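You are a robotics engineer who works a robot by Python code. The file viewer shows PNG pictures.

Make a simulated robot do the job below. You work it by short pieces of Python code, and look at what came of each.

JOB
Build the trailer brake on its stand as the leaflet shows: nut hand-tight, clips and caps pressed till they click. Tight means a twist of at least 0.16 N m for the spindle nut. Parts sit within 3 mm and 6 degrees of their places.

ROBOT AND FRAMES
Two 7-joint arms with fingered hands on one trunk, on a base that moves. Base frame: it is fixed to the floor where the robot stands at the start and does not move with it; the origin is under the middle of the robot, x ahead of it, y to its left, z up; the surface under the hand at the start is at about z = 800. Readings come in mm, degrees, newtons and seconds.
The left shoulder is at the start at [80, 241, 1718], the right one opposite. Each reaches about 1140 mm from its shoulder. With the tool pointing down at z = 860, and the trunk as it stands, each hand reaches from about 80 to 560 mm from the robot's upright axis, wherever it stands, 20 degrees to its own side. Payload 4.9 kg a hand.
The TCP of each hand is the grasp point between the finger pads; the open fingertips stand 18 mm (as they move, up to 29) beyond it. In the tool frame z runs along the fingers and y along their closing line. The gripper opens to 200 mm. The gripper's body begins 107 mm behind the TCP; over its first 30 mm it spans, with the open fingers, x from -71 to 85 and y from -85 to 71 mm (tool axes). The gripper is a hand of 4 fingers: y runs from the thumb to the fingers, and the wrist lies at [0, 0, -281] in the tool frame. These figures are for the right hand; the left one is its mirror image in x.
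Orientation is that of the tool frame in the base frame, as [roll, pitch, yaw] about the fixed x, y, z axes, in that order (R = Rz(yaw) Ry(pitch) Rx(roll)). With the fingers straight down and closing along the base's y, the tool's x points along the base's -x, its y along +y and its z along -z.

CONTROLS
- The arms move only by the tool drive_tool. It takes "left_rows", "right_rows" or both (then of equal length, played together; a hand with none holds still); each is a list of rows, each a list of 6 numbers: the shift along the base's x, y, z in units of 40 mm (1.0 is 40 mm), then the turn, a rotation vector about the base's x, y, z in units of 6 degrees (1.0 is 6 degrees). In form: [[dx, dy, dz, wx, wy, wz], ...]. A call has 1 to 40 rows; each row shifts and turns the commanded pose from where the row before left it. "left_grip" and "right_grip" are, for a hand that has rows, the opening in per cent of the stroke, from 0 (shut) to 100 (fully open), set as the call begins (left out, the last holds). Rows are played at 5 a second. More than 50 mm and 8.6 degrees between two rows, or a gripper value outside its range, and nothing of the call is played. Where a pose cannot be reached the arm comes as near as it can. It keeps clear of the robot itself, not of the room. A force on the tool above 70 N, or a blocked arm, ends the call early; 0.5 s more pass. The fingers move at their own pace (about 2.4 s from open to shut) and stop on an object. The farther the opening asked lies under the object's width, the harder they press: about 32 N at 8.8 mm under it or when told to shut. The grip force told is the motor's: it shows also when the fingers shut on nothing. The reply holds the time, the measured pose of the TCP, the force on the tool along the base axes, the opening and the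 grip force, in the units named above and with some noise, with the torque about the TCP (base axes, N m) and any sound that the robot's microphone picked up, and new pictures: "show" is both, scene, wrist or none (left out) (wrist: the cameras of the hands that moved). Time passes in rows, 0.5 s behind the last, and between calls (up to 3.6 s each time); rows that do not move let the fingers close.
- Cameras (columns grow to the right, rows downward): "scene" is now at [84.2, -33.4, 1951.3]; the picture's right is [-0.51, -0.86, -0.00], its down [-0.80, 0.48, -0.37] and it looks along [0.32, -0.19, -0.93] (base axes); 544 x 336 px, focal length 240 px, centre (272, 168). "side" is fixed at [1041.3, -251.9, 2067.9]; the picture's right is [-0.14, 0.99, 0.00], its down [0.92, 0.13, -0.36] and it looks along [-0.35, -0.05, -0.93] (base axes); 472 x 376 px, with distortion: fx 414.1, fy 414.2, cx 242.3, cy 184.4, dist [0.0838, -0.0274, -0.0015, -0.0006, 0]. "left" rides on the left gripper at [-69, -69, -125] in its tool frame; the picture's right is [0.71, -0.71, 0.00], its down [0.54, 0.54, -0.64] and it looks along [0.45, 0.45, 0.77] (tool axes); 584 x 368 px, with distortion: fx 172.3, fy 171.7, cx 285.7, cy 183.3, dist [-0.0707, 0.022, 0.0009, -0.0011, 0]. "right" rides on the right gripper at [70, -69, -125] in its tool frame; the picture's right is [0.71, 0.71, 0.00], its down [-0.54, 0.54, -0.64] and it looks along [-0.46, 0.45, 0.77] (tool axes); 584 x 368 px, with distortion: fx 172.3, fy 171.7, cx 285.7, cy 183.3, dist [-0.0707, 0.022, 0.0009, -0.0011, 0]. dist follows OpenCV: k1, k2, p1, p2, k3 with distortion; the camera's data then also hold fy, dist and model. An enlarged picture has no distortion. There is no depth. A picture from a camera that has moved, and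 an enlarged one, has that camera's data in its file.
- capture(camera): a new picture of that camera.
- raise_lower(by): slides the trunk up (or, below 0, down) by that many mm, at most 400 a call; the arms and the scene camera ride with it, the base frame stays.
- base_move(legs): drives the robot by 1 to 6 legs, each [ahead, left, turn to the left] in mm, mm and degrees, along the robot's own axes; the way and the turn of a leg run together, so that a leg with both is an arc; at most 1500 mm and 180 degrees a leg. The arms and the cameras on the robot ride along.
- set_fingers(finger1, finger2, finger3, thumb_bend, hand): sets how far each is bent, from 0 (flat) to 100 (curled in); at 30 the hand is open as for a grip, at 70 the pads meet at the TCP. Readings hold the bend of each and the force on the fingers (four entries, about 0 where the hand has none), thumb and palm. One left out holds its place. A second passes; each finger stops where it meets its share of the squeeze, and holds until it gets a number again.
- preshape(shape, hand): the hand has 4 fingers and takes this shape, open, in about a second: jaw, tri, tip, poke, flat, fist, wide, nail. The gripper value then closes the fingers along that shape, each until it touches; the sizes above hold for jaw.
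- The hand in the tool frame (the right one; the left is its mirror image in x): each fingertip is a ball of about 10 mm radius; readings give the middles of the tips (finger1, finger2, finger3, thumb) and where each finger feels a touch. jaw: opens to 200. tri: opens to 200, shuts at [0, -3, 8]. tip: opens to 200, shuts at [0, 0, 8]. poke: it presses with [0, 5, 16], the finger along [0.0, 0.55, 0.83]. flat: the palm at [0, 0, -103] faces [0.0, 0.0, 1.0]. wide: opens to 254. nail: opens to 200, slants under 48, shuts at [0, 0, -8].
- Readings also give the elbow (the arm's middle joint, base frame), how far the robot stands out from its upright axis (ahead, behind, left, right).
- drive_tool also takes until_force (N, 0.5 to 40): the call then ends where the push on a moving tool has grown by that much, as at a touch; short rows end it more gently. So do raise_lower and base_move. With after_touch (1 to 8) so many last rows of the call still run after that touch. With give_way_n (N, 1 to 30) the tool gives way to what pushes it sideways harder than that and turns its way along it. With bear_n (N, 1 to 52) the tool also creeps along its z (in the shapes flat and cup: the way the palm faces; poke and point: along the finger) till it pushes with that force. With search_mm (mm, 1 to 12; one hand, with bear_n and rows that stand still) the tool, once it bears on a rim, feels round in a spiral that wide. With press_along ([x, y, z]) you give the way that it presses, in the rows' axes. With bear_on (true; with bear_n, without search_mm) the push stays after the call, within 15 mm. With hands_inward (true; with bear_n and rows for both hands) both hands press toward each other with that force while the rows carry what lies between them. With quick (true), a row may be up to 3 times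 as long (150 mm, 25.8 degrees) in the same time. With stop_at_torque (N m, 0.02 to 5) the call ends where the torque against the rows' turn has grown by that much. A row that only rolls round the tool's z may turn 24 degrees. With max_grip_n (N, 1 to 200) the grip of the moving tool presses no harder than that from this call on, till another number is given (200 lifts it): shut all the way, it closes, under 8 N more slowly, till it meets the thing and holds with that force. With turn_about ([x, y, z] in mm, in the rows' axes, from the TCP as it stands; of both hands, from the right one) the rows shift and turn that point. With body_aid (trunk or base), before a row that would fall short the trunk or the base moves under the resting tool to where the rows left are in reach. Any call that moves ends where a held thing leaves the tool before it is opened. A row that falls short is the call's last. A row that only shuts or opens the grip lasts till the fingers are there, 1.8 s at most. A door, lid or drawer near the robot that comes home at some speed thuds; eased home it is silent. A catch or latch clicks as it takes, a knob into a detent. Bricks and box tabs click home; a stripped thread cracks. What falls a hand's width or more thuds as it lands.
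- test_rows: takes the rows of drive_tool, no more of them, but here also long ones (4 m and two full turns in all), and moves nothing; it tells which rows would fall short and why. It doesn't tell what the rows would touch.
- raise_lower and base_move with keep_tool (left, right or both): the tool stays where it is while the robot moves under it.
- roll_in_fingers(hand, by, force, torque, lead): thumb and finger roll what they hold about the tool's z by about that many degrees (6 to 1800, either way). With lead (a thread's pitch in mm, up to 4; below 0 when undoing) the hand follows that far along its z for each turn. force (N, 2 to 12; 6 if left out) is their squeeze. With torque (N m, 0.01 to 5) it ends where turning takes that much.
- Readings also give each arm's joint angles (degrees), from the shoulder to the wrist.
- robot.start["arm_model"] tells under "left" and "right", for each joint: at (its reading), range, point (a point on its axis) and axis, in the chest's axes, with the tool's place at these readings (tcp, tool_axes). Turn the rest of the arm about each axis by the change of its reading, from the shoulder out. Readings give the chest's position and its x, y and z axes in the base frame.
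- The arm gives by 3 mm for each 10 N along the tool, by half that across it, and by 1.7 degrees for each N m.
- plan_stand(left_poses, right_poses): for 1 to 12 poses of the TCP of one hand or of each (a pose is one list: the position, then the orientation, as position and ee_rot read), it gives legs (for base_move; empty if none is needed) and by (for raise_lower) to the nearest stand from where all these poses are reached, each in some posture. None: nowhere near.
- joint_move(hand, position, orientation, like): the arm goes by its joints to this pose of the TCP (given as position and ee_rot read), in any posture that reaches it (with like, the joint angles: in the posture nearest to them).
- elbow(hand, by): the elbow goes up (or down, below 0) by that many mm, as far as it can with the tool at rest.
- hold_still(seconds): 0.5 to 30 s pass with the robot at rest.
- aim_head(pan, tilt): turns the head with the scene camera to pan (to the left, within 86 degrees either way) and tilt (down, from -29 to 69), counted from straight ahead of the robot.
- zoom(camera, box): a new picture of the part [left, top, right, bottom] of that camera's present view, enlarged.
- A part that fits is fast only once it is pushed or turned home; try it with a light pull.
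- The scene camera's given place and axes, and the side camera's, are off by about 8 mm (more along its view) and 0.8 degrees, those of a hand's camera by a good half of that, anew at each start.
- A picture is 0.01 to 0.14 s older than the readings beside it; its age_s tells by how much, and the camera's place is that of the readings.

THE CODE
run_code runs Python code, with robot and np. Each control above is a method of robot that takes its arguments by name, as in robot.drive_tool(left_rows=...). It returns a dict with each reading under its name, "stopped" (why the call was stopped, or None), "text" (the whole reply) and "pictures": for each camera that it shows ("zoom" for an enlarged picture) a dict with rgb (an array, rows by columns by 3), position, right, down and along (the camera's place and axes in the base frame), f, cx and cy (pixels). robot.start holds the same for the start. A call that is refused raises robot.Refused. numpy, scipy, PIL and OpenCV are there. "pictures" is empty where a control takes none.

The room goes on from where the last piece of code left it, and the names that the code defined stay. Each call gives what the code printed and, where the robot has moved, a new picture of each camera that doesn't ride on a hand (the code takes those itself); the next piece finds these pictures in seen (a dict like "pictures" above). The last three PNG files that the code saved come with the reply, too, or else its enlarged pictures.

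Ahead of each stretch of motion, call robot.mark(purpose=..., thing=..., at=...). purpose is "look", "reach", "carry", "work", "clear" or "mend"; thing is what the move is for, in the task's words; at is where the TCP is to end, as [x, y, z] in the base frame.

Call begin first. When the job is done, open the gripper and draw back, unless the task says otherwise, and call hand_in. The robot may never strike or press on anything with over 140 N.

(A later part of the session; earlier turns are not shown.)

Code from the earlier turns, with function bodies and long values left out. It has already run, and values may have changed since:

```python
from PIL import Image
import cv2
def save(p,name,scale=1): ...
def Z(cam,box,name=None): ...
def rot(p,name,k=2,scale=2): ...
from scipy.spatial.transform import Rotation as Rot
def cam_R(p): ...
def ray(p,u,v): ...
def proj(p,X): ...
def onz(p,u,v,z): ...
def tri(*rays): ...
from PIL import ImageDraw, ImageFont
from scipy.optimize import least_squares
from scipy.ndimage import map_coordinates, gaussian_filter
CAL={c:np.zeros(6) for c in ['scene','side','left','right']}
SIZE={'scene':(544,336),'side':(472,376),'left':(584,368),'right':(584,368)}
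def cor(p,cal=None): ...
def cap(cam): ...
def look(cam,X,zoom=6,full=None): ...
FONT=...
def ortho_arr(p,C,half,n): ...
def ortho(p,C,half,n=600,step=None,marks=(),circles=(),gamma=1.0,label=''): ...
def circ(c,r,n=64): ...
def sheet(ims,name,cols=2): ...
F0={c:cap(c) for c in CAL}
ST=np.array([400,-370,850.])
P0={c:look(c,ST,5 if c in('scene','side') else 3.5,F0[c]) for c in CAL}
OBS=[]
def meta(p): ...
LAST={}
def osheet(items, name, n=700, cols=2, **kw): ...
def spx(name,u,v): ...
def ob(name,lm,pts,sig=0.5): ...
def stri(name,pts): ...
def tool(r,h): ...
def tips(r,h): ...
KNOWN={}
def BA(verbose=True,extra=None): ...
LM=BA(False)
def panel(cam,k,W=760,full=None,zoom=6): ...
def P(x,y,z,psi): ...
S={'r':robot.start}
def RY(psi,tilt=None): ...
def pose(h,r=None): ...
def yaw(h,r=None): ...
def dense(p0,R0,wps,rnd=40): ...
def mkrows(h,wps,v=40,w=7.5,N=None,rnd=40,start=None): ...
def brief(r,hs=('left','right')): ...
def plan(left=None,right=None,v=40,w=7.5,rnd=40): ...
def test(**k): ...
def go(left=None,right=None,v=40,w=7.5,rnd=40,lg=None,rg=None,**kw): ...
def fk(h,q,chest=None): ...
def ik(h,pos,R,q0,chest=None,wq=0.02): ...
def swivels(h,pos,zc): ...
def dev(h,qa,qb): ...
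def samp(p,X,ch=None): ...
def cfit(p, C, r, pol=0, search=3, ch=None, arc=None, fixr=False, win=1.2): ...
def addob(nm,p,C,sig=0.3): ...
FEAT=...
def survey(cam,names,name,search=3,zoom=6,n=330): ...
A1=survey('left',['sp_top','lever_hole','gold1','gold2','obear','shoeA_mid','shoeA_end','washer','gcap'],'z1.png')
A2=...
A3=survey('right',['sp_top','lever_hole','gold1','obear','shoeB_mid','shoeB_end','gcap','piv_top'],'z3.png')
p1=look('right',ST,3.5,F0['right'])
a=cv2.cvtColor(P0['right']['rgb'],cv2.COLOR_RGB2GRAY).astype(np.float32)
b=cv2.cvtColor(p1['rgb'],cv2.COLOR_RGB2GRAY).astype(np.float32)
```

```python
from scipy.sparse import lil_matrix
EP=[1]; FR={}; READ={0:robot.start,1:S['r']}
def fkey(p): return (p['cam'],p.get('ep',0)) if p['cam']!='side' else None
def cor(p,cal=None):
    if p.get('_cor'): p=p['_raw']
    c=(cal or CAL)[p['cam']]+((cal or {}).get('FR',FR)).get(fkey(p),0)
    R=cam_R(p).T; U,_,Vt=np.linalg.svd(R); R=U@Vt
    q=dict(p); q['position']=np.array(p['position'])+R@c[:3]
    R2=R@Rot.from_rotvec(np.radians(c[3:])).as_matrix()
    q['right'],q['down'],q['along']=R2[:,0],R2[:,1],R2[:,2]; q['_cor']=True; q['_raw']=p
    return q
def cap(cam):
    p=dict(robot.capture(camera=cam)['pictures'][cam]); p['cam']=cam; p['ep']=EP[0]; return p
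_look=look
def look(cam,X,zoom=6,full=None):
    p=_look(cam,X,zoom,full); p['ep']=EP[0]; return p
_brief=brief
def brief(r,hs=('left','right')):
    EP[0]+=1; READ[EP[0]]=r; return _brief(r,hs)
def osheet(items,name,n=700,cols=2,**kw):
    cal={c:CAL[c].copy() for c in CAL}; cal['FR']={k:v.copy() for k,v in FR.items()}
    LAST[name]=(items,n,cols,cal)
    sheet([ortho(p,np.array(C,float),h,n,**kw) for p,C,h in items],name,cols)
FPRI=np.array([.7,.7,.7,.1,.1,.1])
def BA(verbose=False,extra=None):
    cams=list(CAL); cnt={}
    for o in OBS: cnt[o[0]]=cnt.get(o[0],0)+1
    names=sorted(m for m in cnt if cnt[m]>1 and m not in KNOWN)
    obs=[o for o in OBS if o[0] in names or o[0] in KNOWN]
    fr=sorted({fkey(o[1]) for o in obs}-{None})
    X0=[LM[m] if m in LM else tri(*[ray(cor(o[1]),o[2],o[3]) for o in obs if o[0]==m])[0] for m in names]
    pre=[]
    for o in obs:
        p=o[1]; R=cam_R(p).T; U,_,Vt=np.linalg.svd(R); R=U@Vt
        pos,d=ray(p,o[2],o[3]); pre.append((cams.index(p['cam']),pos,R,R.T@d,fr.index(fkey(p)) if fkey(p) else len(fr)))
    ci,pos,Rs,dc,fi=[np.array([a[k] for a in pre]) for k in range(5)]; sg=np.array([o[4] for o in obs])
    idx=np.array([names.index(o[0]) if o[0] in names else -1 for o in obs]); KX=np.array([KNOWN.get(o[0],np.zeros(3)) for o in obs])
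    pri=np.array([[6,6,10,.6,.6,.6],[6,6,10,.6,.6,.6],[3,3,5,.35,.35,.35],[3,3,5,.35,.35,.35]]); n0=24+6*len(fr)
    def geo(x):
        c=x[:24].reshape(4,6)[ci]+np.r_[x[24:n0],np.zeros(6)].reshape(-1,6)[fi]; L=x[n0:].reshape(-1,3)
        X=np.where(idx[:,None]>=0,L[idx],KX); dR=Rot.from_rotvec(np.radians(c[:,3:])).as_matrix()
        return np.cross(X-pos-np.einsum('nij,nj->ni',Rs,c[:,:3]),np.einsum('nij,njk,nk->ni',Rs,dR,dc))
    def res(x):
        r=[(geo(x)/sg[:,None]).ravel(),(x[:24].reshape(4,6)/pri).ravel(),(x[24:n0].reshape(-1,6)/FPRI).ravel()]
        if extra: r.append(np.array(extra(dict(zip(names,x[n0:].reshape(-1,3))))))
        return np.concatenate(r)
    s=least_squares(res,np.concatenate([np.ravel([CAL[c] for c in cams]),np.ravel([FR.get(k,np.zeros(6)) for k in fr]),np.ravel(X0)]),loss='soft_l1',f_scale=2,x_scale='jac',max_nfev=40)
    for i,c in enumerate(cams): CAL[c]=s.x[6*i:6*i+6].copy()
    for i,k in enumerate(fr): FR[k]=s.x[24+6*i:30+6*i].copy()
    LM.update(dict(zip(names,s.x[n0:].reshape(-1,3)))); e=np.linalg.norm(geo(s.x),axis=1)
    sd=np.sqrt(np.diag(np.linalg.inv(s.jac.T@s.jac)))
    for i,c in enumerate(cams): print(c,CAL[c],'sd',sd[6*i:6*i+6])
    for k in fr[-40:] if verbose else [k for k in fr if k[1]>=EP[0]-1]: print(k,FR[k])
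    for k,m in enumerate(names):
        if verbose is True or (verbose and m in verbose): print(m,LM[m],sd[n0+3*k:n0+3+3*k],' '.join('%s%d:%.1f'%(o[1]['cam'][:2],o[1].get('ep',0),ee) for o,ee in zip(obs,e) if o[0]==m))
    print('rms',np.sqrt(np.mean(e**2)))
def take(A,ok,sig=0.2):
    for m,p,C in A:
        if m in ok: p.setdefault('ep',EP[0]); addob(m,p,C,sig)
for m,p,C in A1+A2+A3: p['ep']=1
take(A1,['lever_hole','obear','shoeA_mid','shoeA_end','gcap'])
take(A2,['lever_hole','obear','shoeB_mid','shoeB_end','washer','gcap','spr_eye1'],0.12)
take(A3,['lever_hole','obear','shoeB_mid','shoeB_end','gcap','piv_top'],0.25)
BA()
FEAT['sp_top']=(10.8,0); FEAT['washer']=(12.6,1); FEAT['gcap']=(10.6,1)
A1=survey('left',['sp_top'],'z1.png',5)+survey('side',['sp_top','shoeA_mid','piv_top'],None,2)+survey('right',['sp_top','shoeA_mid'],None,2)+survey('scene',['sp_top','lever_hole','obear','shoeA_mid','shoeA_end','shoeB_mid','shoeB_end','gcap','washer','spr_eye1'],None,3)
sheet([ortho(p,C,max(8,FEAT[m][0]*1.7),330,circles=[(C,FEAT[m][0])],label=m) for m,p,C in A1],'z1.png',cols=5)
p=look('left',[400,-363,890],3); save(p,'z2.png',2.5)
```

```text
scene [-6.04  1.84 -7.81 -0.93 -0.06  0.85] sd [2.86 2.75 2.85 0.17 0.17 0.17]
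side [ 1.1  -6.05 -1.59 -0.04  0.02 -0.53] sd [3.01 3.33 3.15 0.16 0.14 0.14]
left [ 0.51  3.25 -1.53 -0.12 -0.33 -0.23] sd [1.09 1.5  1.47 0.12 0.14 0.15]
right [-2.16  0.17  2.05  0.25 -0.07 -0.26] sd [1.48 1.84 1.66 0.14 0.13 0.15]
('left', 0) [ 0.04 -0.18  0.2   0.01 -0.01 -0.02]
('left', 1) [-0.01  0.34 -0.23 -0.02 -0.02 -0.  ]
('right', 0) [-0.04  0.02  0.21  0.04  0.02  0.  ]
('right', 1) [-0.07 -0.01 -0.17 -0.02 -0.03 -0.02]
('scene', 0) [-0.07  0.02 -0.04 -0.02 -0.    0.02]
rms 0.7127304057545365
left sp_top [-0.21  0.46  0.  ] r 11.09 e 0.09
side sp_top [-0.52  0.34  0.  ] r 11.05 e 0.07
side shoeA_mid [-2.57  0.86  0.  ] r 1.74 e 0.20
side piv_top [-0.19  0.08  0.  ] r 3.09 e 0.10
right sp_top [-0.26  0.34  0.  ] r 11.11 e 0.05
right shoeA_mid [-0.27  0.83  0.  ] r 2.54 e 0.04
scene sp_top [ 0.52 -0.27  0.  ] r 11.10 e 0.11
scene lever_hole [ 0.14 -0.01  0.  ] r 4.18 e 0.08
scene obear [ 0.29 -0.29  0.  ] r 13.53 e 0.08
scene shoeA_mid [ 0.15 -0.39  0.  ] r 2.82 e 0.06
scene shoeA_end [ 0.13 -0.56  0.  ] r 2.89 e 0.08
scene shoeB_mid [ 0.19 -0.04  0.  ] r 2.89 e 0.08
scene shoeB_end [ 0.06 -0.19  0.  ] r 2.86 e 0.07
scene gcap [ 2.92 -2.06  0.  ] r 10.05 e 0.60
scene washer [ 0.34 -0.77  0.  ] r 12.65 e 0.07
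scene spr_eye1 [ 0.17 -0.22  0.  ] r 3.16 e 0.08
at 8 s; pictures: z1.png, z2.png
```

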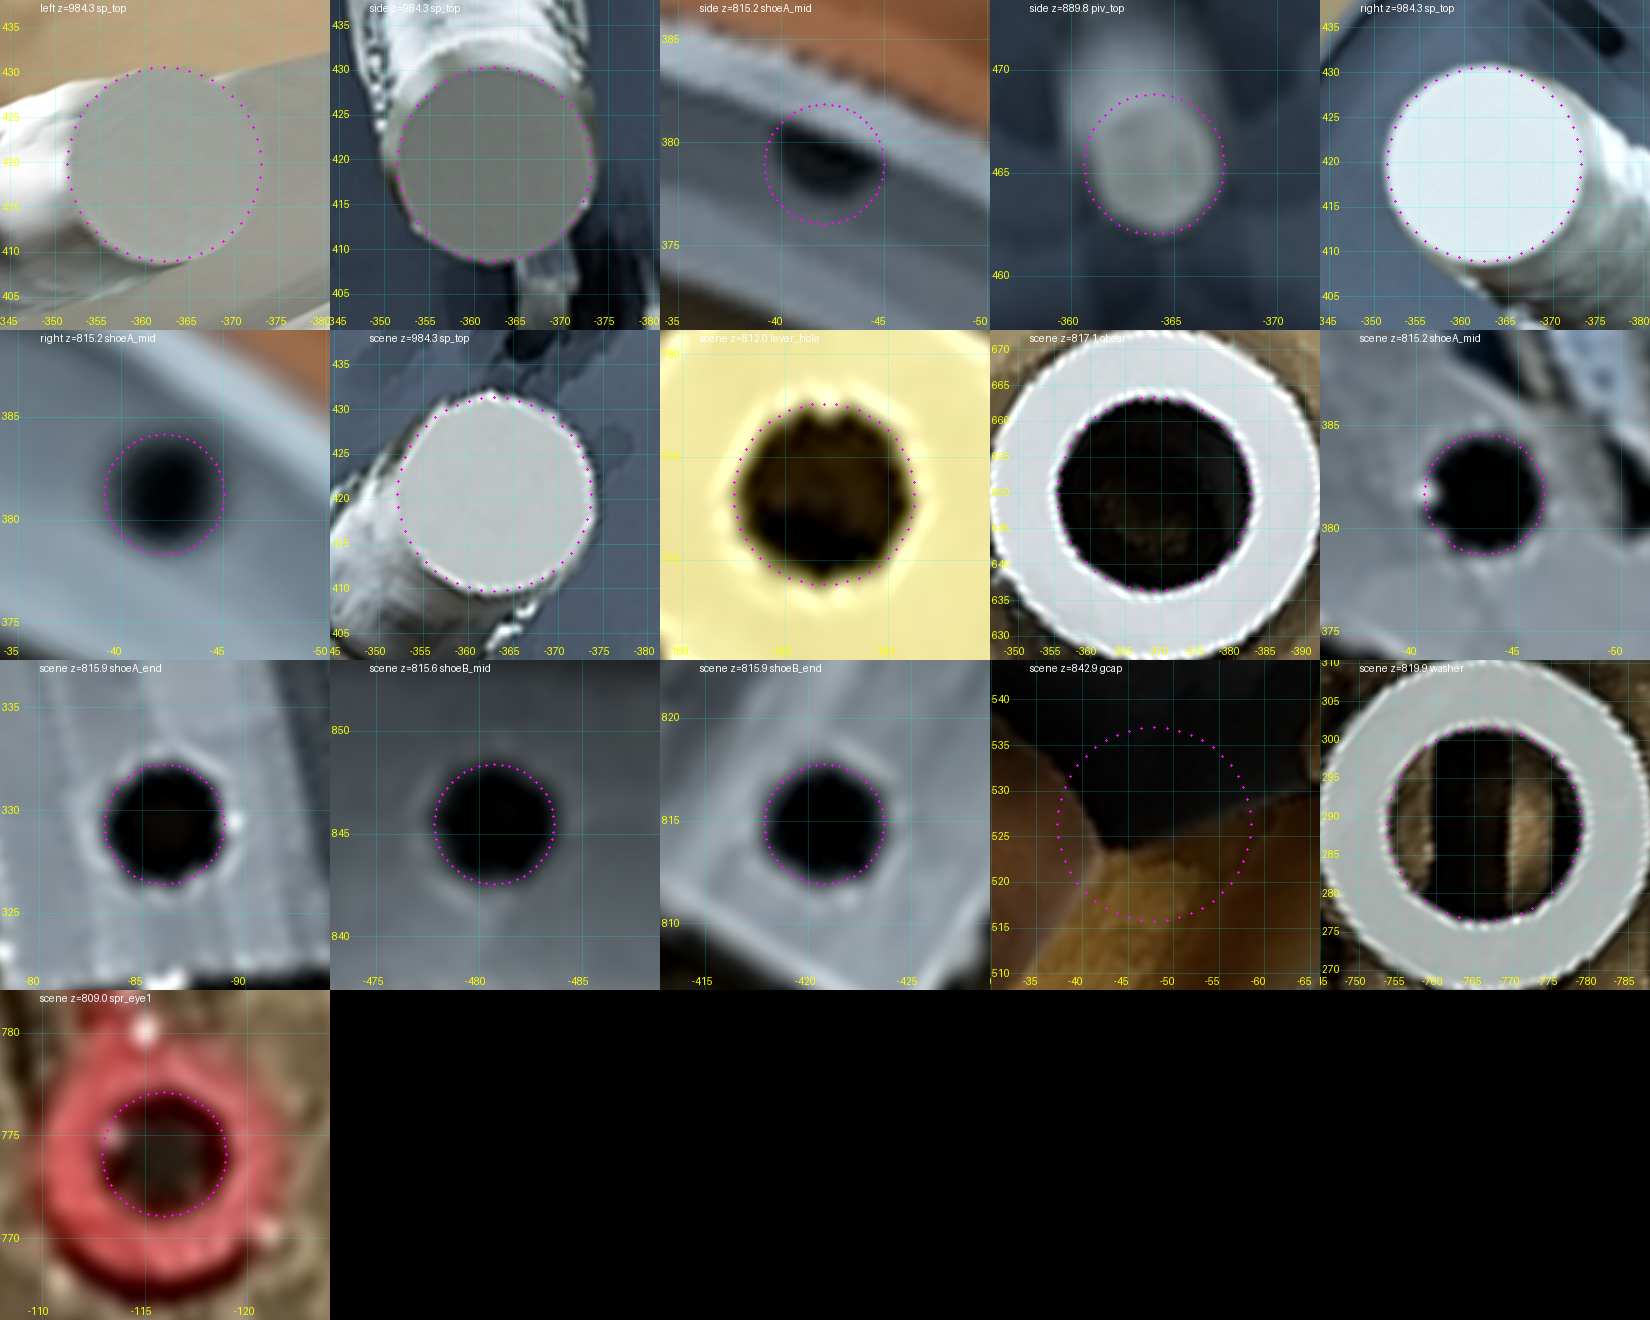

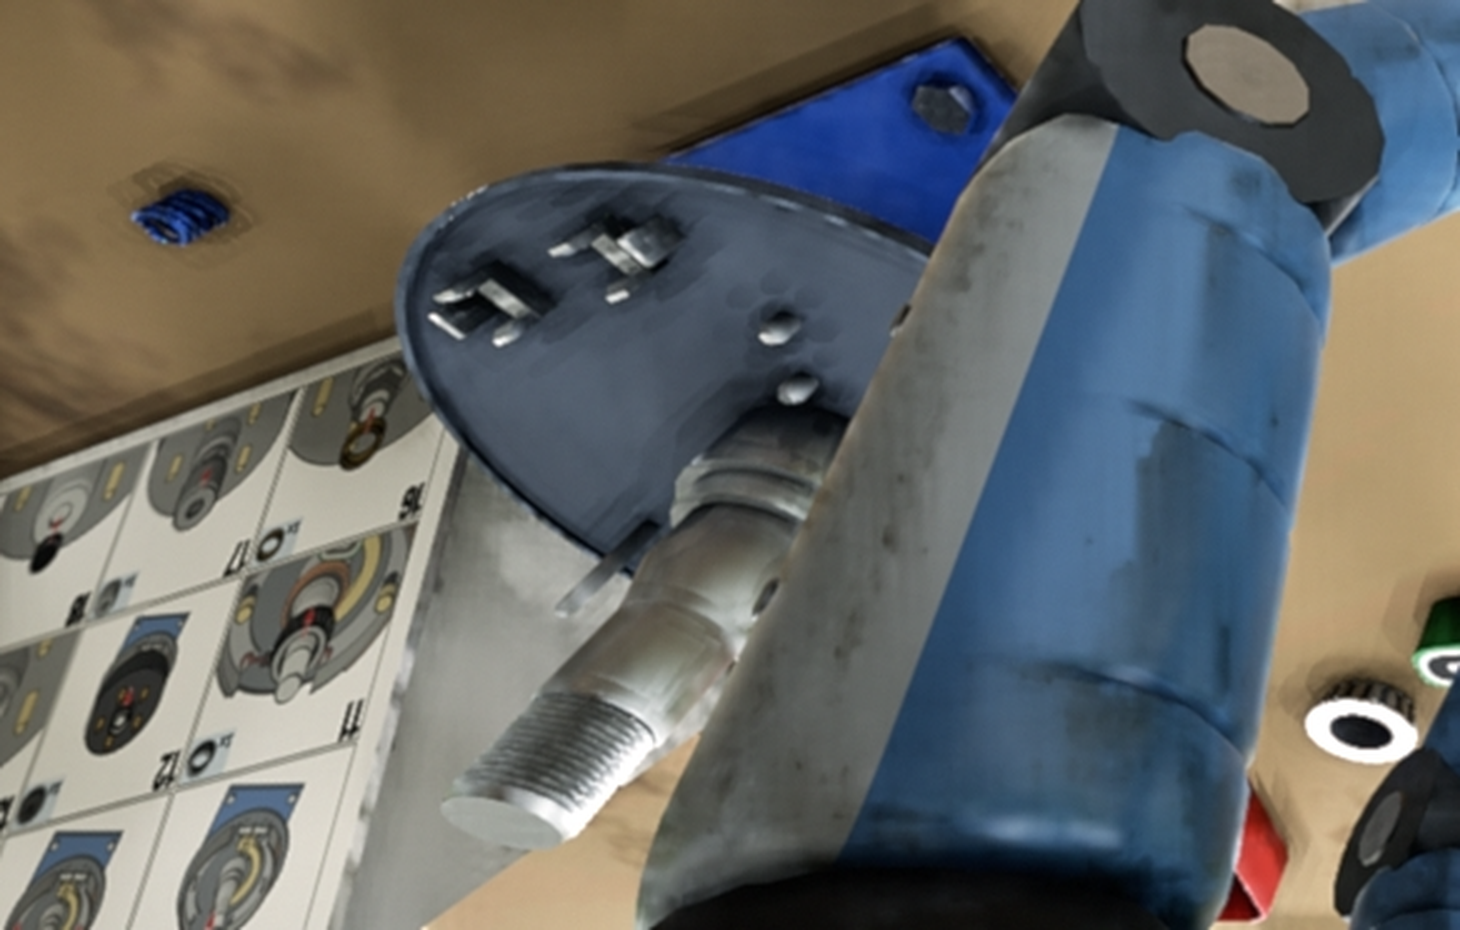

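```python
for m,p,C in A1:
    if (p['cam'],m) not in [('side','shoeA_mid'),('scene','gcap')]: addob(m,p,C,0.25 if p['cam']=='scene' else 0.2)
BA(['sp_top','piv_top','FL_top','FR_top','HL_top','HR_top','lever_hole','shoeA_mid','shoeA_end','shoeB_mid','shoeB_end','obear','washer','gcap','spr_eye1','s1_top','s2_top'])
def vert(p,C,half,n=700,az=None,step=None,gamma=1.0,label=''):
    q=cor(p); C=np.array(C,float); d=C-q['position']; d[2]=0; d/=np.linalg.norm(d)
    if az is not None: d=np.array([np.cos(np.radians(az)),np.sin(np.radians(az)),0])
    e=np.array([d[1],-d[0],0]); s=np.linspace(-half,half,n); gz,gs=np.meshgrid(-s,s,indexing='ij')
    X=C+gs.reshape(-1,1)*e+gz.reshape(-1,1)*np.array([0,0,1.]); uv=proj(q,X).astype(np.float32)
    a=cv2.remap(p['rgb'],uv[:,0].reshape(n,n),uv[:,1].reshape(n,n),cv2.INTER_CUBIC)
    im=Image.fromarray((255*(a/255.)**gamma).astype(np.uint8)); dr=ImageDraw.Draw(im,'RGBA'); k=(n-1)/(2*half); step=step or (5 if half<=30 else 10)
    for z in np.arange(np.ceil((C[2]-half)/step)*step,C[2]+half,step):
        r=(C[2]+half-z)*k; dr.line([0,r,n,r],fill=(0,255,255,50)); dr.text((2,r-7),'%g'%z,fill=(255,255,0,255),font=FONT)
    for y in np.arange(np.ceil(-half/step)*step,half,step):
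        c=(half+y)*k; dr.line([c,0,c,n],fill=(0,255,255,50 if y else 120)); dr.text((c-8,n-15),'%g'%y,fill=(255,255,0,255),font=FONT)
    dr.text((40,2),'%s %s right=(%.2f,%.2f)'%(p['cam'],label,e[0],e[1]),fill=(255,255,255,255),font=FONT)
    return im
SP=LM['sp_top'].copy(); C=[SP[0],SP[1],930]
sheet([vert(look('left',C,3.5),C,70,800),vert(look('right',C,6),C,70,800)],'z1.png')
ims=[]
for m,X,h in [('gold2',[*LM['gold2'][:2],808],18),('nut',[*LM['nut'][:2],808],28),('ibear',[378,195,812],35),('blue1',[*LM['blue1'][:2],808],18),('blue2',[*LM['blue2'][:2],808],18),('plug',[*LM['plug'][:2],808],28),('gcap',[*LM['gcap'][:2],825],40),('obear',[*LM['obear'][:2],810],30)]:
    ims.append(vert(look('left',X),X,h,420,label=m,gamma=0.8))
sheet(ims,'z2.png',cols=4)
```

```text
scene [-5.86  3.22 -7.86 -0.87 -0.08  0.87] sd [2.33 2.13 2.67 0.13 0.14 0.15]
side [ 0.84 -5.44 -1.97 -0.01  0.03 -0.53] sd [2.73 2.83 3.01 0.13 0.13 0.14]
left [ 0.45  3.74 -1.8  -0.09 -0.33 -0.23] sd [1.   1.42 1.4  0.11 0.14 0.13]
right [-2.24  0.55  1.9   0.26 -0.08 -0.25] sd [1.41 1.74 1.63 0.13 0.13 0.15]
('left', 0) [ 0.04 -0.23  0.28  0.02 -0.01 -0.01]
('left', 1) [-0.02  0.41 -0.32 -0.02 -0.01 -0.01]
('right', 0) [0.02 0.01 0.11 0.03 0.02 0.  ]
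('right', 1) [-0.13  0.02 -0.08 -0.01 -0.03 -0.02]
('scene', 0) [-0.13 -0.11 -0.02 -0.02  0.    0.  ]
('scene', 1) [ 0.06  0.16 -0.02 -0.   -0.01  0.02]
FL_top [ 481.04 -324.45  896.86] [0.9  0.93 2.19] sc0:0.1 si0:0.4 le0:0.5 ri0:0.2
FR_top [ 478.05 -404.64  896.26] [1.05 1.11 2.21] sc0:0.1 si0:0.1 ri0:0.1
HL_top [ 423.34 -290.81  906.4 ] [0.92 0.93 2.26] si0:0.4 ri0:0.4
HR_top [ 417.36 -434.01  906.98] [1.11 1.18 2.18] sc0:0.1 si0:0.3 le0:0.2 ri0:0.6
gcap [523.64 -45.9  843.17] [0.72 0.71 2.33] sc0:0.2 si0:0.6 ri0:0.2 le0:0.1 le1:0.1 si1:0.1 ri1:0.1
lever_hole [ 773.28 -186.94  812.2 ] [1.1  1.05 2.47] sc0:0.3 si0:0.4 ri0:0.3 le1:0.0 si1:0.0 ri1:0.1 sc1:0.2
obear [ 649.69 -368.76  817.42] [1.07 1.15 2.37] sc0:0.5 si0:0.5 ri0:0.6 le1:0.0 si1:0.0 ri1:0.0 sc1:0.0
piv_top [ 465.75 -364.09  890.15] [0.94 0.99 2.15] sc0:0.4 si0:0.4 le0:0.4 ri0:0.4 ri1:0.0 si1:0.0
s1_top [ 376.57 -325.62  881.  ] [0.99 0.98 2.28] sc0:0.3 si0:0.2 ri0:0.3
s2_top [ 392.86 -339.18  881.16] [0.99 1.01 2.28] sc0:0.5 si0:0.5 ri0:0.2
shoeA_end [329.27 -85.69 816.19] [0.87 0.83 2.5 ] sc0:0.1 le0:0.0 le1:0.0 sc1:0.0
shoeA_mid [381.4  -42.94 816.27] [0.79 0.77 2.38] sc0:0.4 ri0:0.4 le1:0.0 ri1:0.0 sc1:0.0
shoeB_end [ 814.95 -420.67  816.12] [1.41 1.48 2.46] sc0:0.8 si0:0.2 ri0:0.4 si1:0.0 ri1:0.0 sc1:0.1
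shoeB_mid [ 845.48 -480.75  815.81] [1.56 1.66 2.48] sc0:0.3 si0:0.5 ri0:0.1 si1:0.0 ri1:0.0 sc1:0.0
sp_top [ 419.98 -362.38  984.75] [0.91 0.94 1.94] sc0:0.2 si0:0.7 le0:0.4 ri0:0.4 le1:0.0 si1:0.1 ri1:0.1 sc1:0.1
spr_eye1 [ 774.15 -115.8   809.33] [1.08 1.02 2.51] si0:0.4 le0:0.1 ri0:0.2 si1:0.0 sc1:0.0
washer [ 288.7  -765.67  820.09] [1.97 2.21 2.54] sc0:0.2 si0:0.5 si1:0.0 sc1:0.0
rms 0.6975444760169949
at 8 s; pictures: z1.png, z2.png
```

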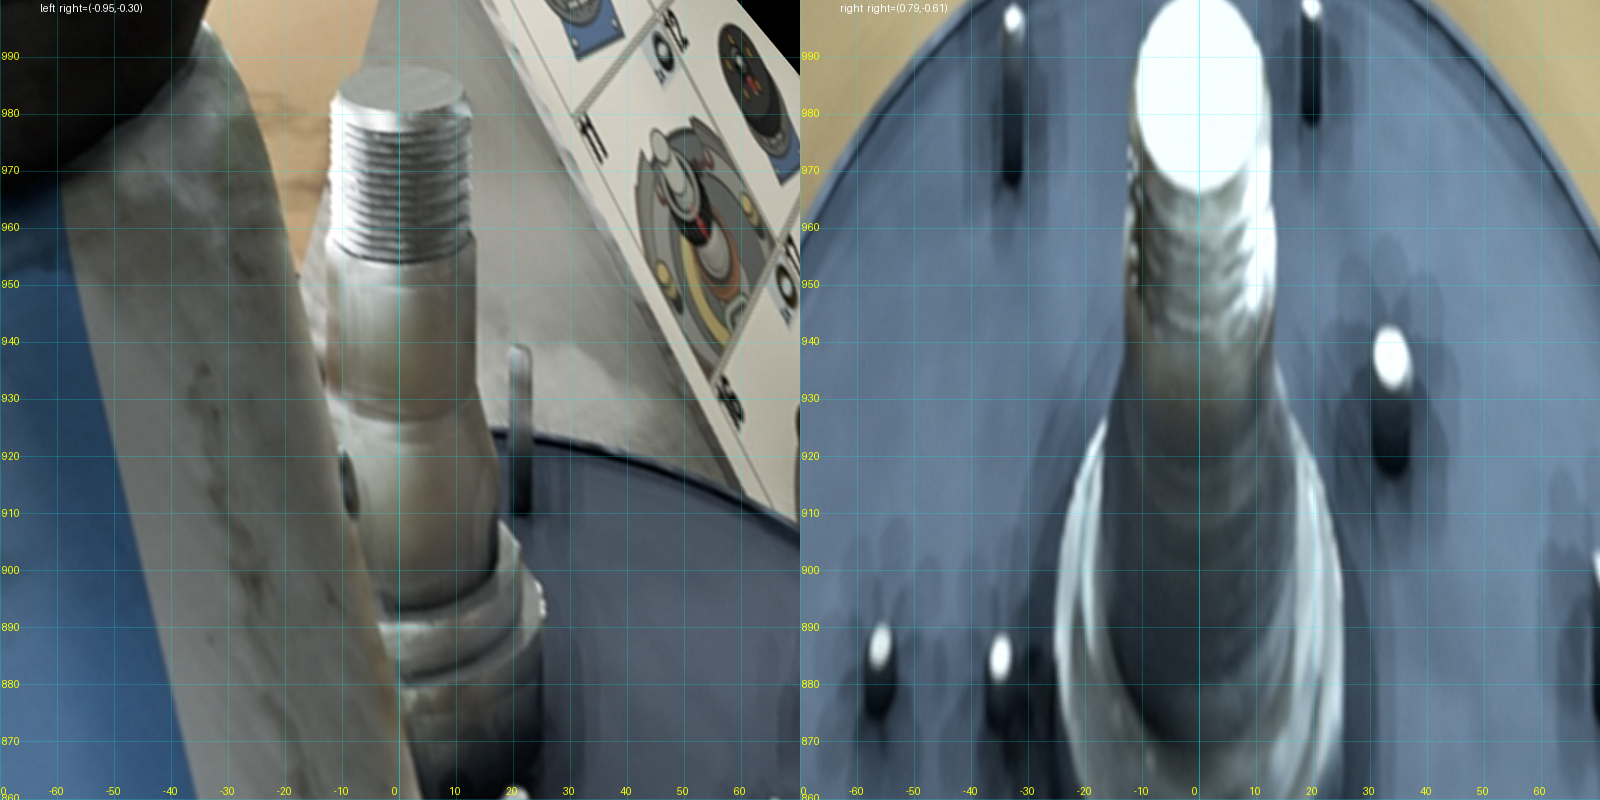

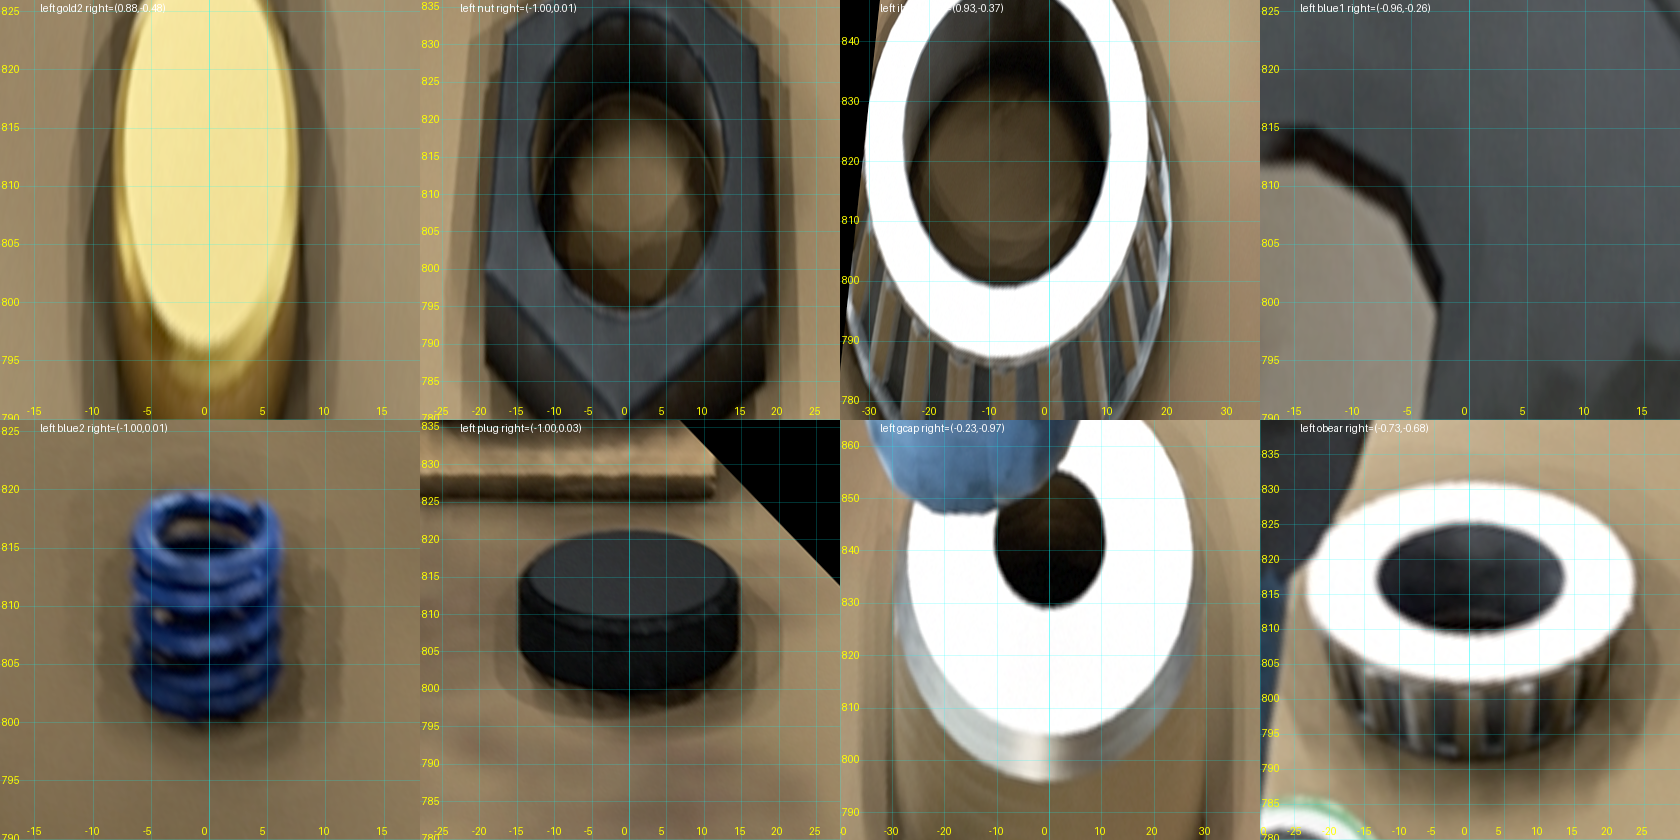

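```python
q,e,el=ik('right',np.array([620,-290,1200.]),RY(199.7),np.array([40,45,-60,95,-50,-80,-60.])); print(q,e,el)
robot.mark(purpose="reach",thing="brake lever",at=[620,-290,1200])
try:
    r=brief(robot.joint_move(hand='right',position=[620,-290,1200],orientation=[180,0,-160.3],like=[float(x) for x in q]))
except robot.Refused as ex: print('refused',ex)
```

```text
[  56.79   33.13  -70.12  104.57   33.98 -113.    -85.11] 0.015125515461550481 [ 252.66 -432.64 1350.97]
t=17.2 left [392.0, -29.3, 996.4] [-179.7, 0.4, 22.7] F [-0.3, -0.7, -0.9] T [0.01, -0.05, -0.01] w 50.0 g 0.0
    bend [60.0, 60.0, 60.0, 60.0] ff [0.0, 0.1, 0.0, 0.0, 0.1, 0.1] tips [[-33.7, -0.3, 8.2], [-0.5, 34.0, 7.7], [35.2, -0.1, 8.2], [-0.1, -35.1, 8.7]] j [-28.5, -5.6, -11.2, 102.4, -1.0, -97.2, -27.7] el [73.7, 234.0, 1269.5]
t=17.2 right [619.4, -289.9, 1199.8] [179.9, 0.0, -160.5] F [-0.1, 0.1, -0.3] T [0.01, 0.0, 0.02] w 200.0 g 0.0
    bend [30.0, 30.0, 30.0, 30.0] ff [0.0, 0.1, 0.0, 0.0, 0.0, 0.1] tips [[109.0, 0.1, 8.4], [-0.5, 109.9, 8.0], [-108.8, 0.4, 8.6], [-0.3, -110.4, 7.4]] j [57.2, 33.3, -70.9, 105.0, 34.3, -112.8, -84.5] el [254.5, -435.7, 1351.2]
at 17 s; pictures: scene, side
```

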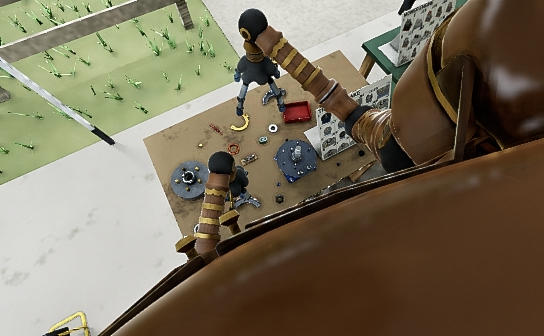

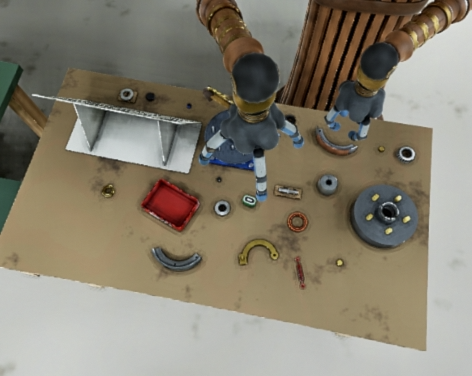

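```python
sheet([panel('scene',k) for k in (4,5,9,10)],'z1.png')
sheet([panel('left',k) for k in (2,4,5,9)],'z2.png')
def auto(cam,names,name='z3.png',search=3,sig=0.2,emax=0.14,rtol=0.75):
    f=cap(cam); ims=[]; W,H=SIZE[cam]
    for m in names:
        q=cor(f); c=(LM[m]-q['position'])@cam_R(q).T
        if c[2]<=0 or abs(c[0]/c[2])>1.9 or abs(c[1]/c[2])>1.15: continue
        u,v=proj(q,LM[m])[0]
        if not(4<u<W-4 and 4<v<H-4): continue
        r,pol=FEAT[m]; p=look(cam,LM[m],6,f)
        try: C,rr,e=cfit(p,LM[m],r,pol,search)
        except Exception as ex: continue
        ok=e<emax and abs(rr-r)<rtol
        print(cam,m,(C-LM[m])[:2],'r %.2f e %.2f'%(rr,e),'ok' if ok else '--'); ims.append(ortho(p,C,max(8,r*1.7),260,circles=[(C,rr)],label=m+(' ok' if ok else ' --')))
        if ok: addob(m,p,C,sig)
    if name and ims: sheet(ims,name,cols=6)
    return ims
def drop(m,cam,ep=None):
    ep=EP[0] if ep is None else ep; OBS[:]=[o for o in OBS if not(o[0]==m and o[1]['cam']==cam and o[1].get('ep',0)==ep)]
FEAT['lever_hole']=(4.2,1); FEAT['shoeA_mid']=FEAT['shoeA_end']=FEAT['shoeB_mid']=FEAT['shoeB_end']=(2.8,1); FEAT['sp_top']=(11.05,0); FEAT['piv_top']=(3.1,-1)
ALL=['sp_top','lever_hole','obear','shoeA_mid','shoeA_end','shoeB_mid','shoeB_end','gcap','washer','spr_eye1','piv_top']
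sheet(auto('right',ALL,None,4)+auto('left',ALL,None,3),'z3.png',cols=6)
```

```text
right lever_hole [2.17 0.22] r 4.07 e 0.04 ok
right obear [2.42 0.23] r 13.56 e 0.02 ok
right shoeA_mid [-1.59  2.1 ] r 2.50 e 0.30 --
right shoeA_end [-0.46  0.64] r 2.74 e 0.26 --
right shoeB_mid [2.29 0.2 ] r 2.79 e 0.03 ok
right shoeB_end [2.35 0.2 ] r 2.75 e 0.02 ok
right gcap [2.22 0.43] r 10.49 e 0.03 ok
right spr_eye1 [2.2 0.4] r 3.10 e 0.05 ok
right piv_top [2.61 0.6 ] r 3.58 e 0.16 --
left sp_top [ 2.1  -0.67] r 11.14 e 0.10 ok
left lever_hole [ 2.7  -0.37] r 3.99 e 0.07 ok
left obear [ 2.7  -0.92] r 13.37 e 0.06 ok
left shoeA_mid [ 1.75 -0.82] r 2.90 e 0.02 ok
left shoeA_end [ 1.79 -0.9 ] r 2.92 e 0.02 ok
left shoeB_mid [-4.2   2.58] r 2.84 e 0.20 --
left shoeB_end [1.54 3.33] r 3.14 e 0.23 --
left gcap [ 1.78 -0.62] r 10.71 e 0.02 ok
left spr_eye1 [ 2.8  -0.43] r 2.94 e 0.05 ok
left piv_top [2.78 0.35] r 3.60 e 0.21 --
at 17 s; pictures: z1.png, z2.png, z3.png
```

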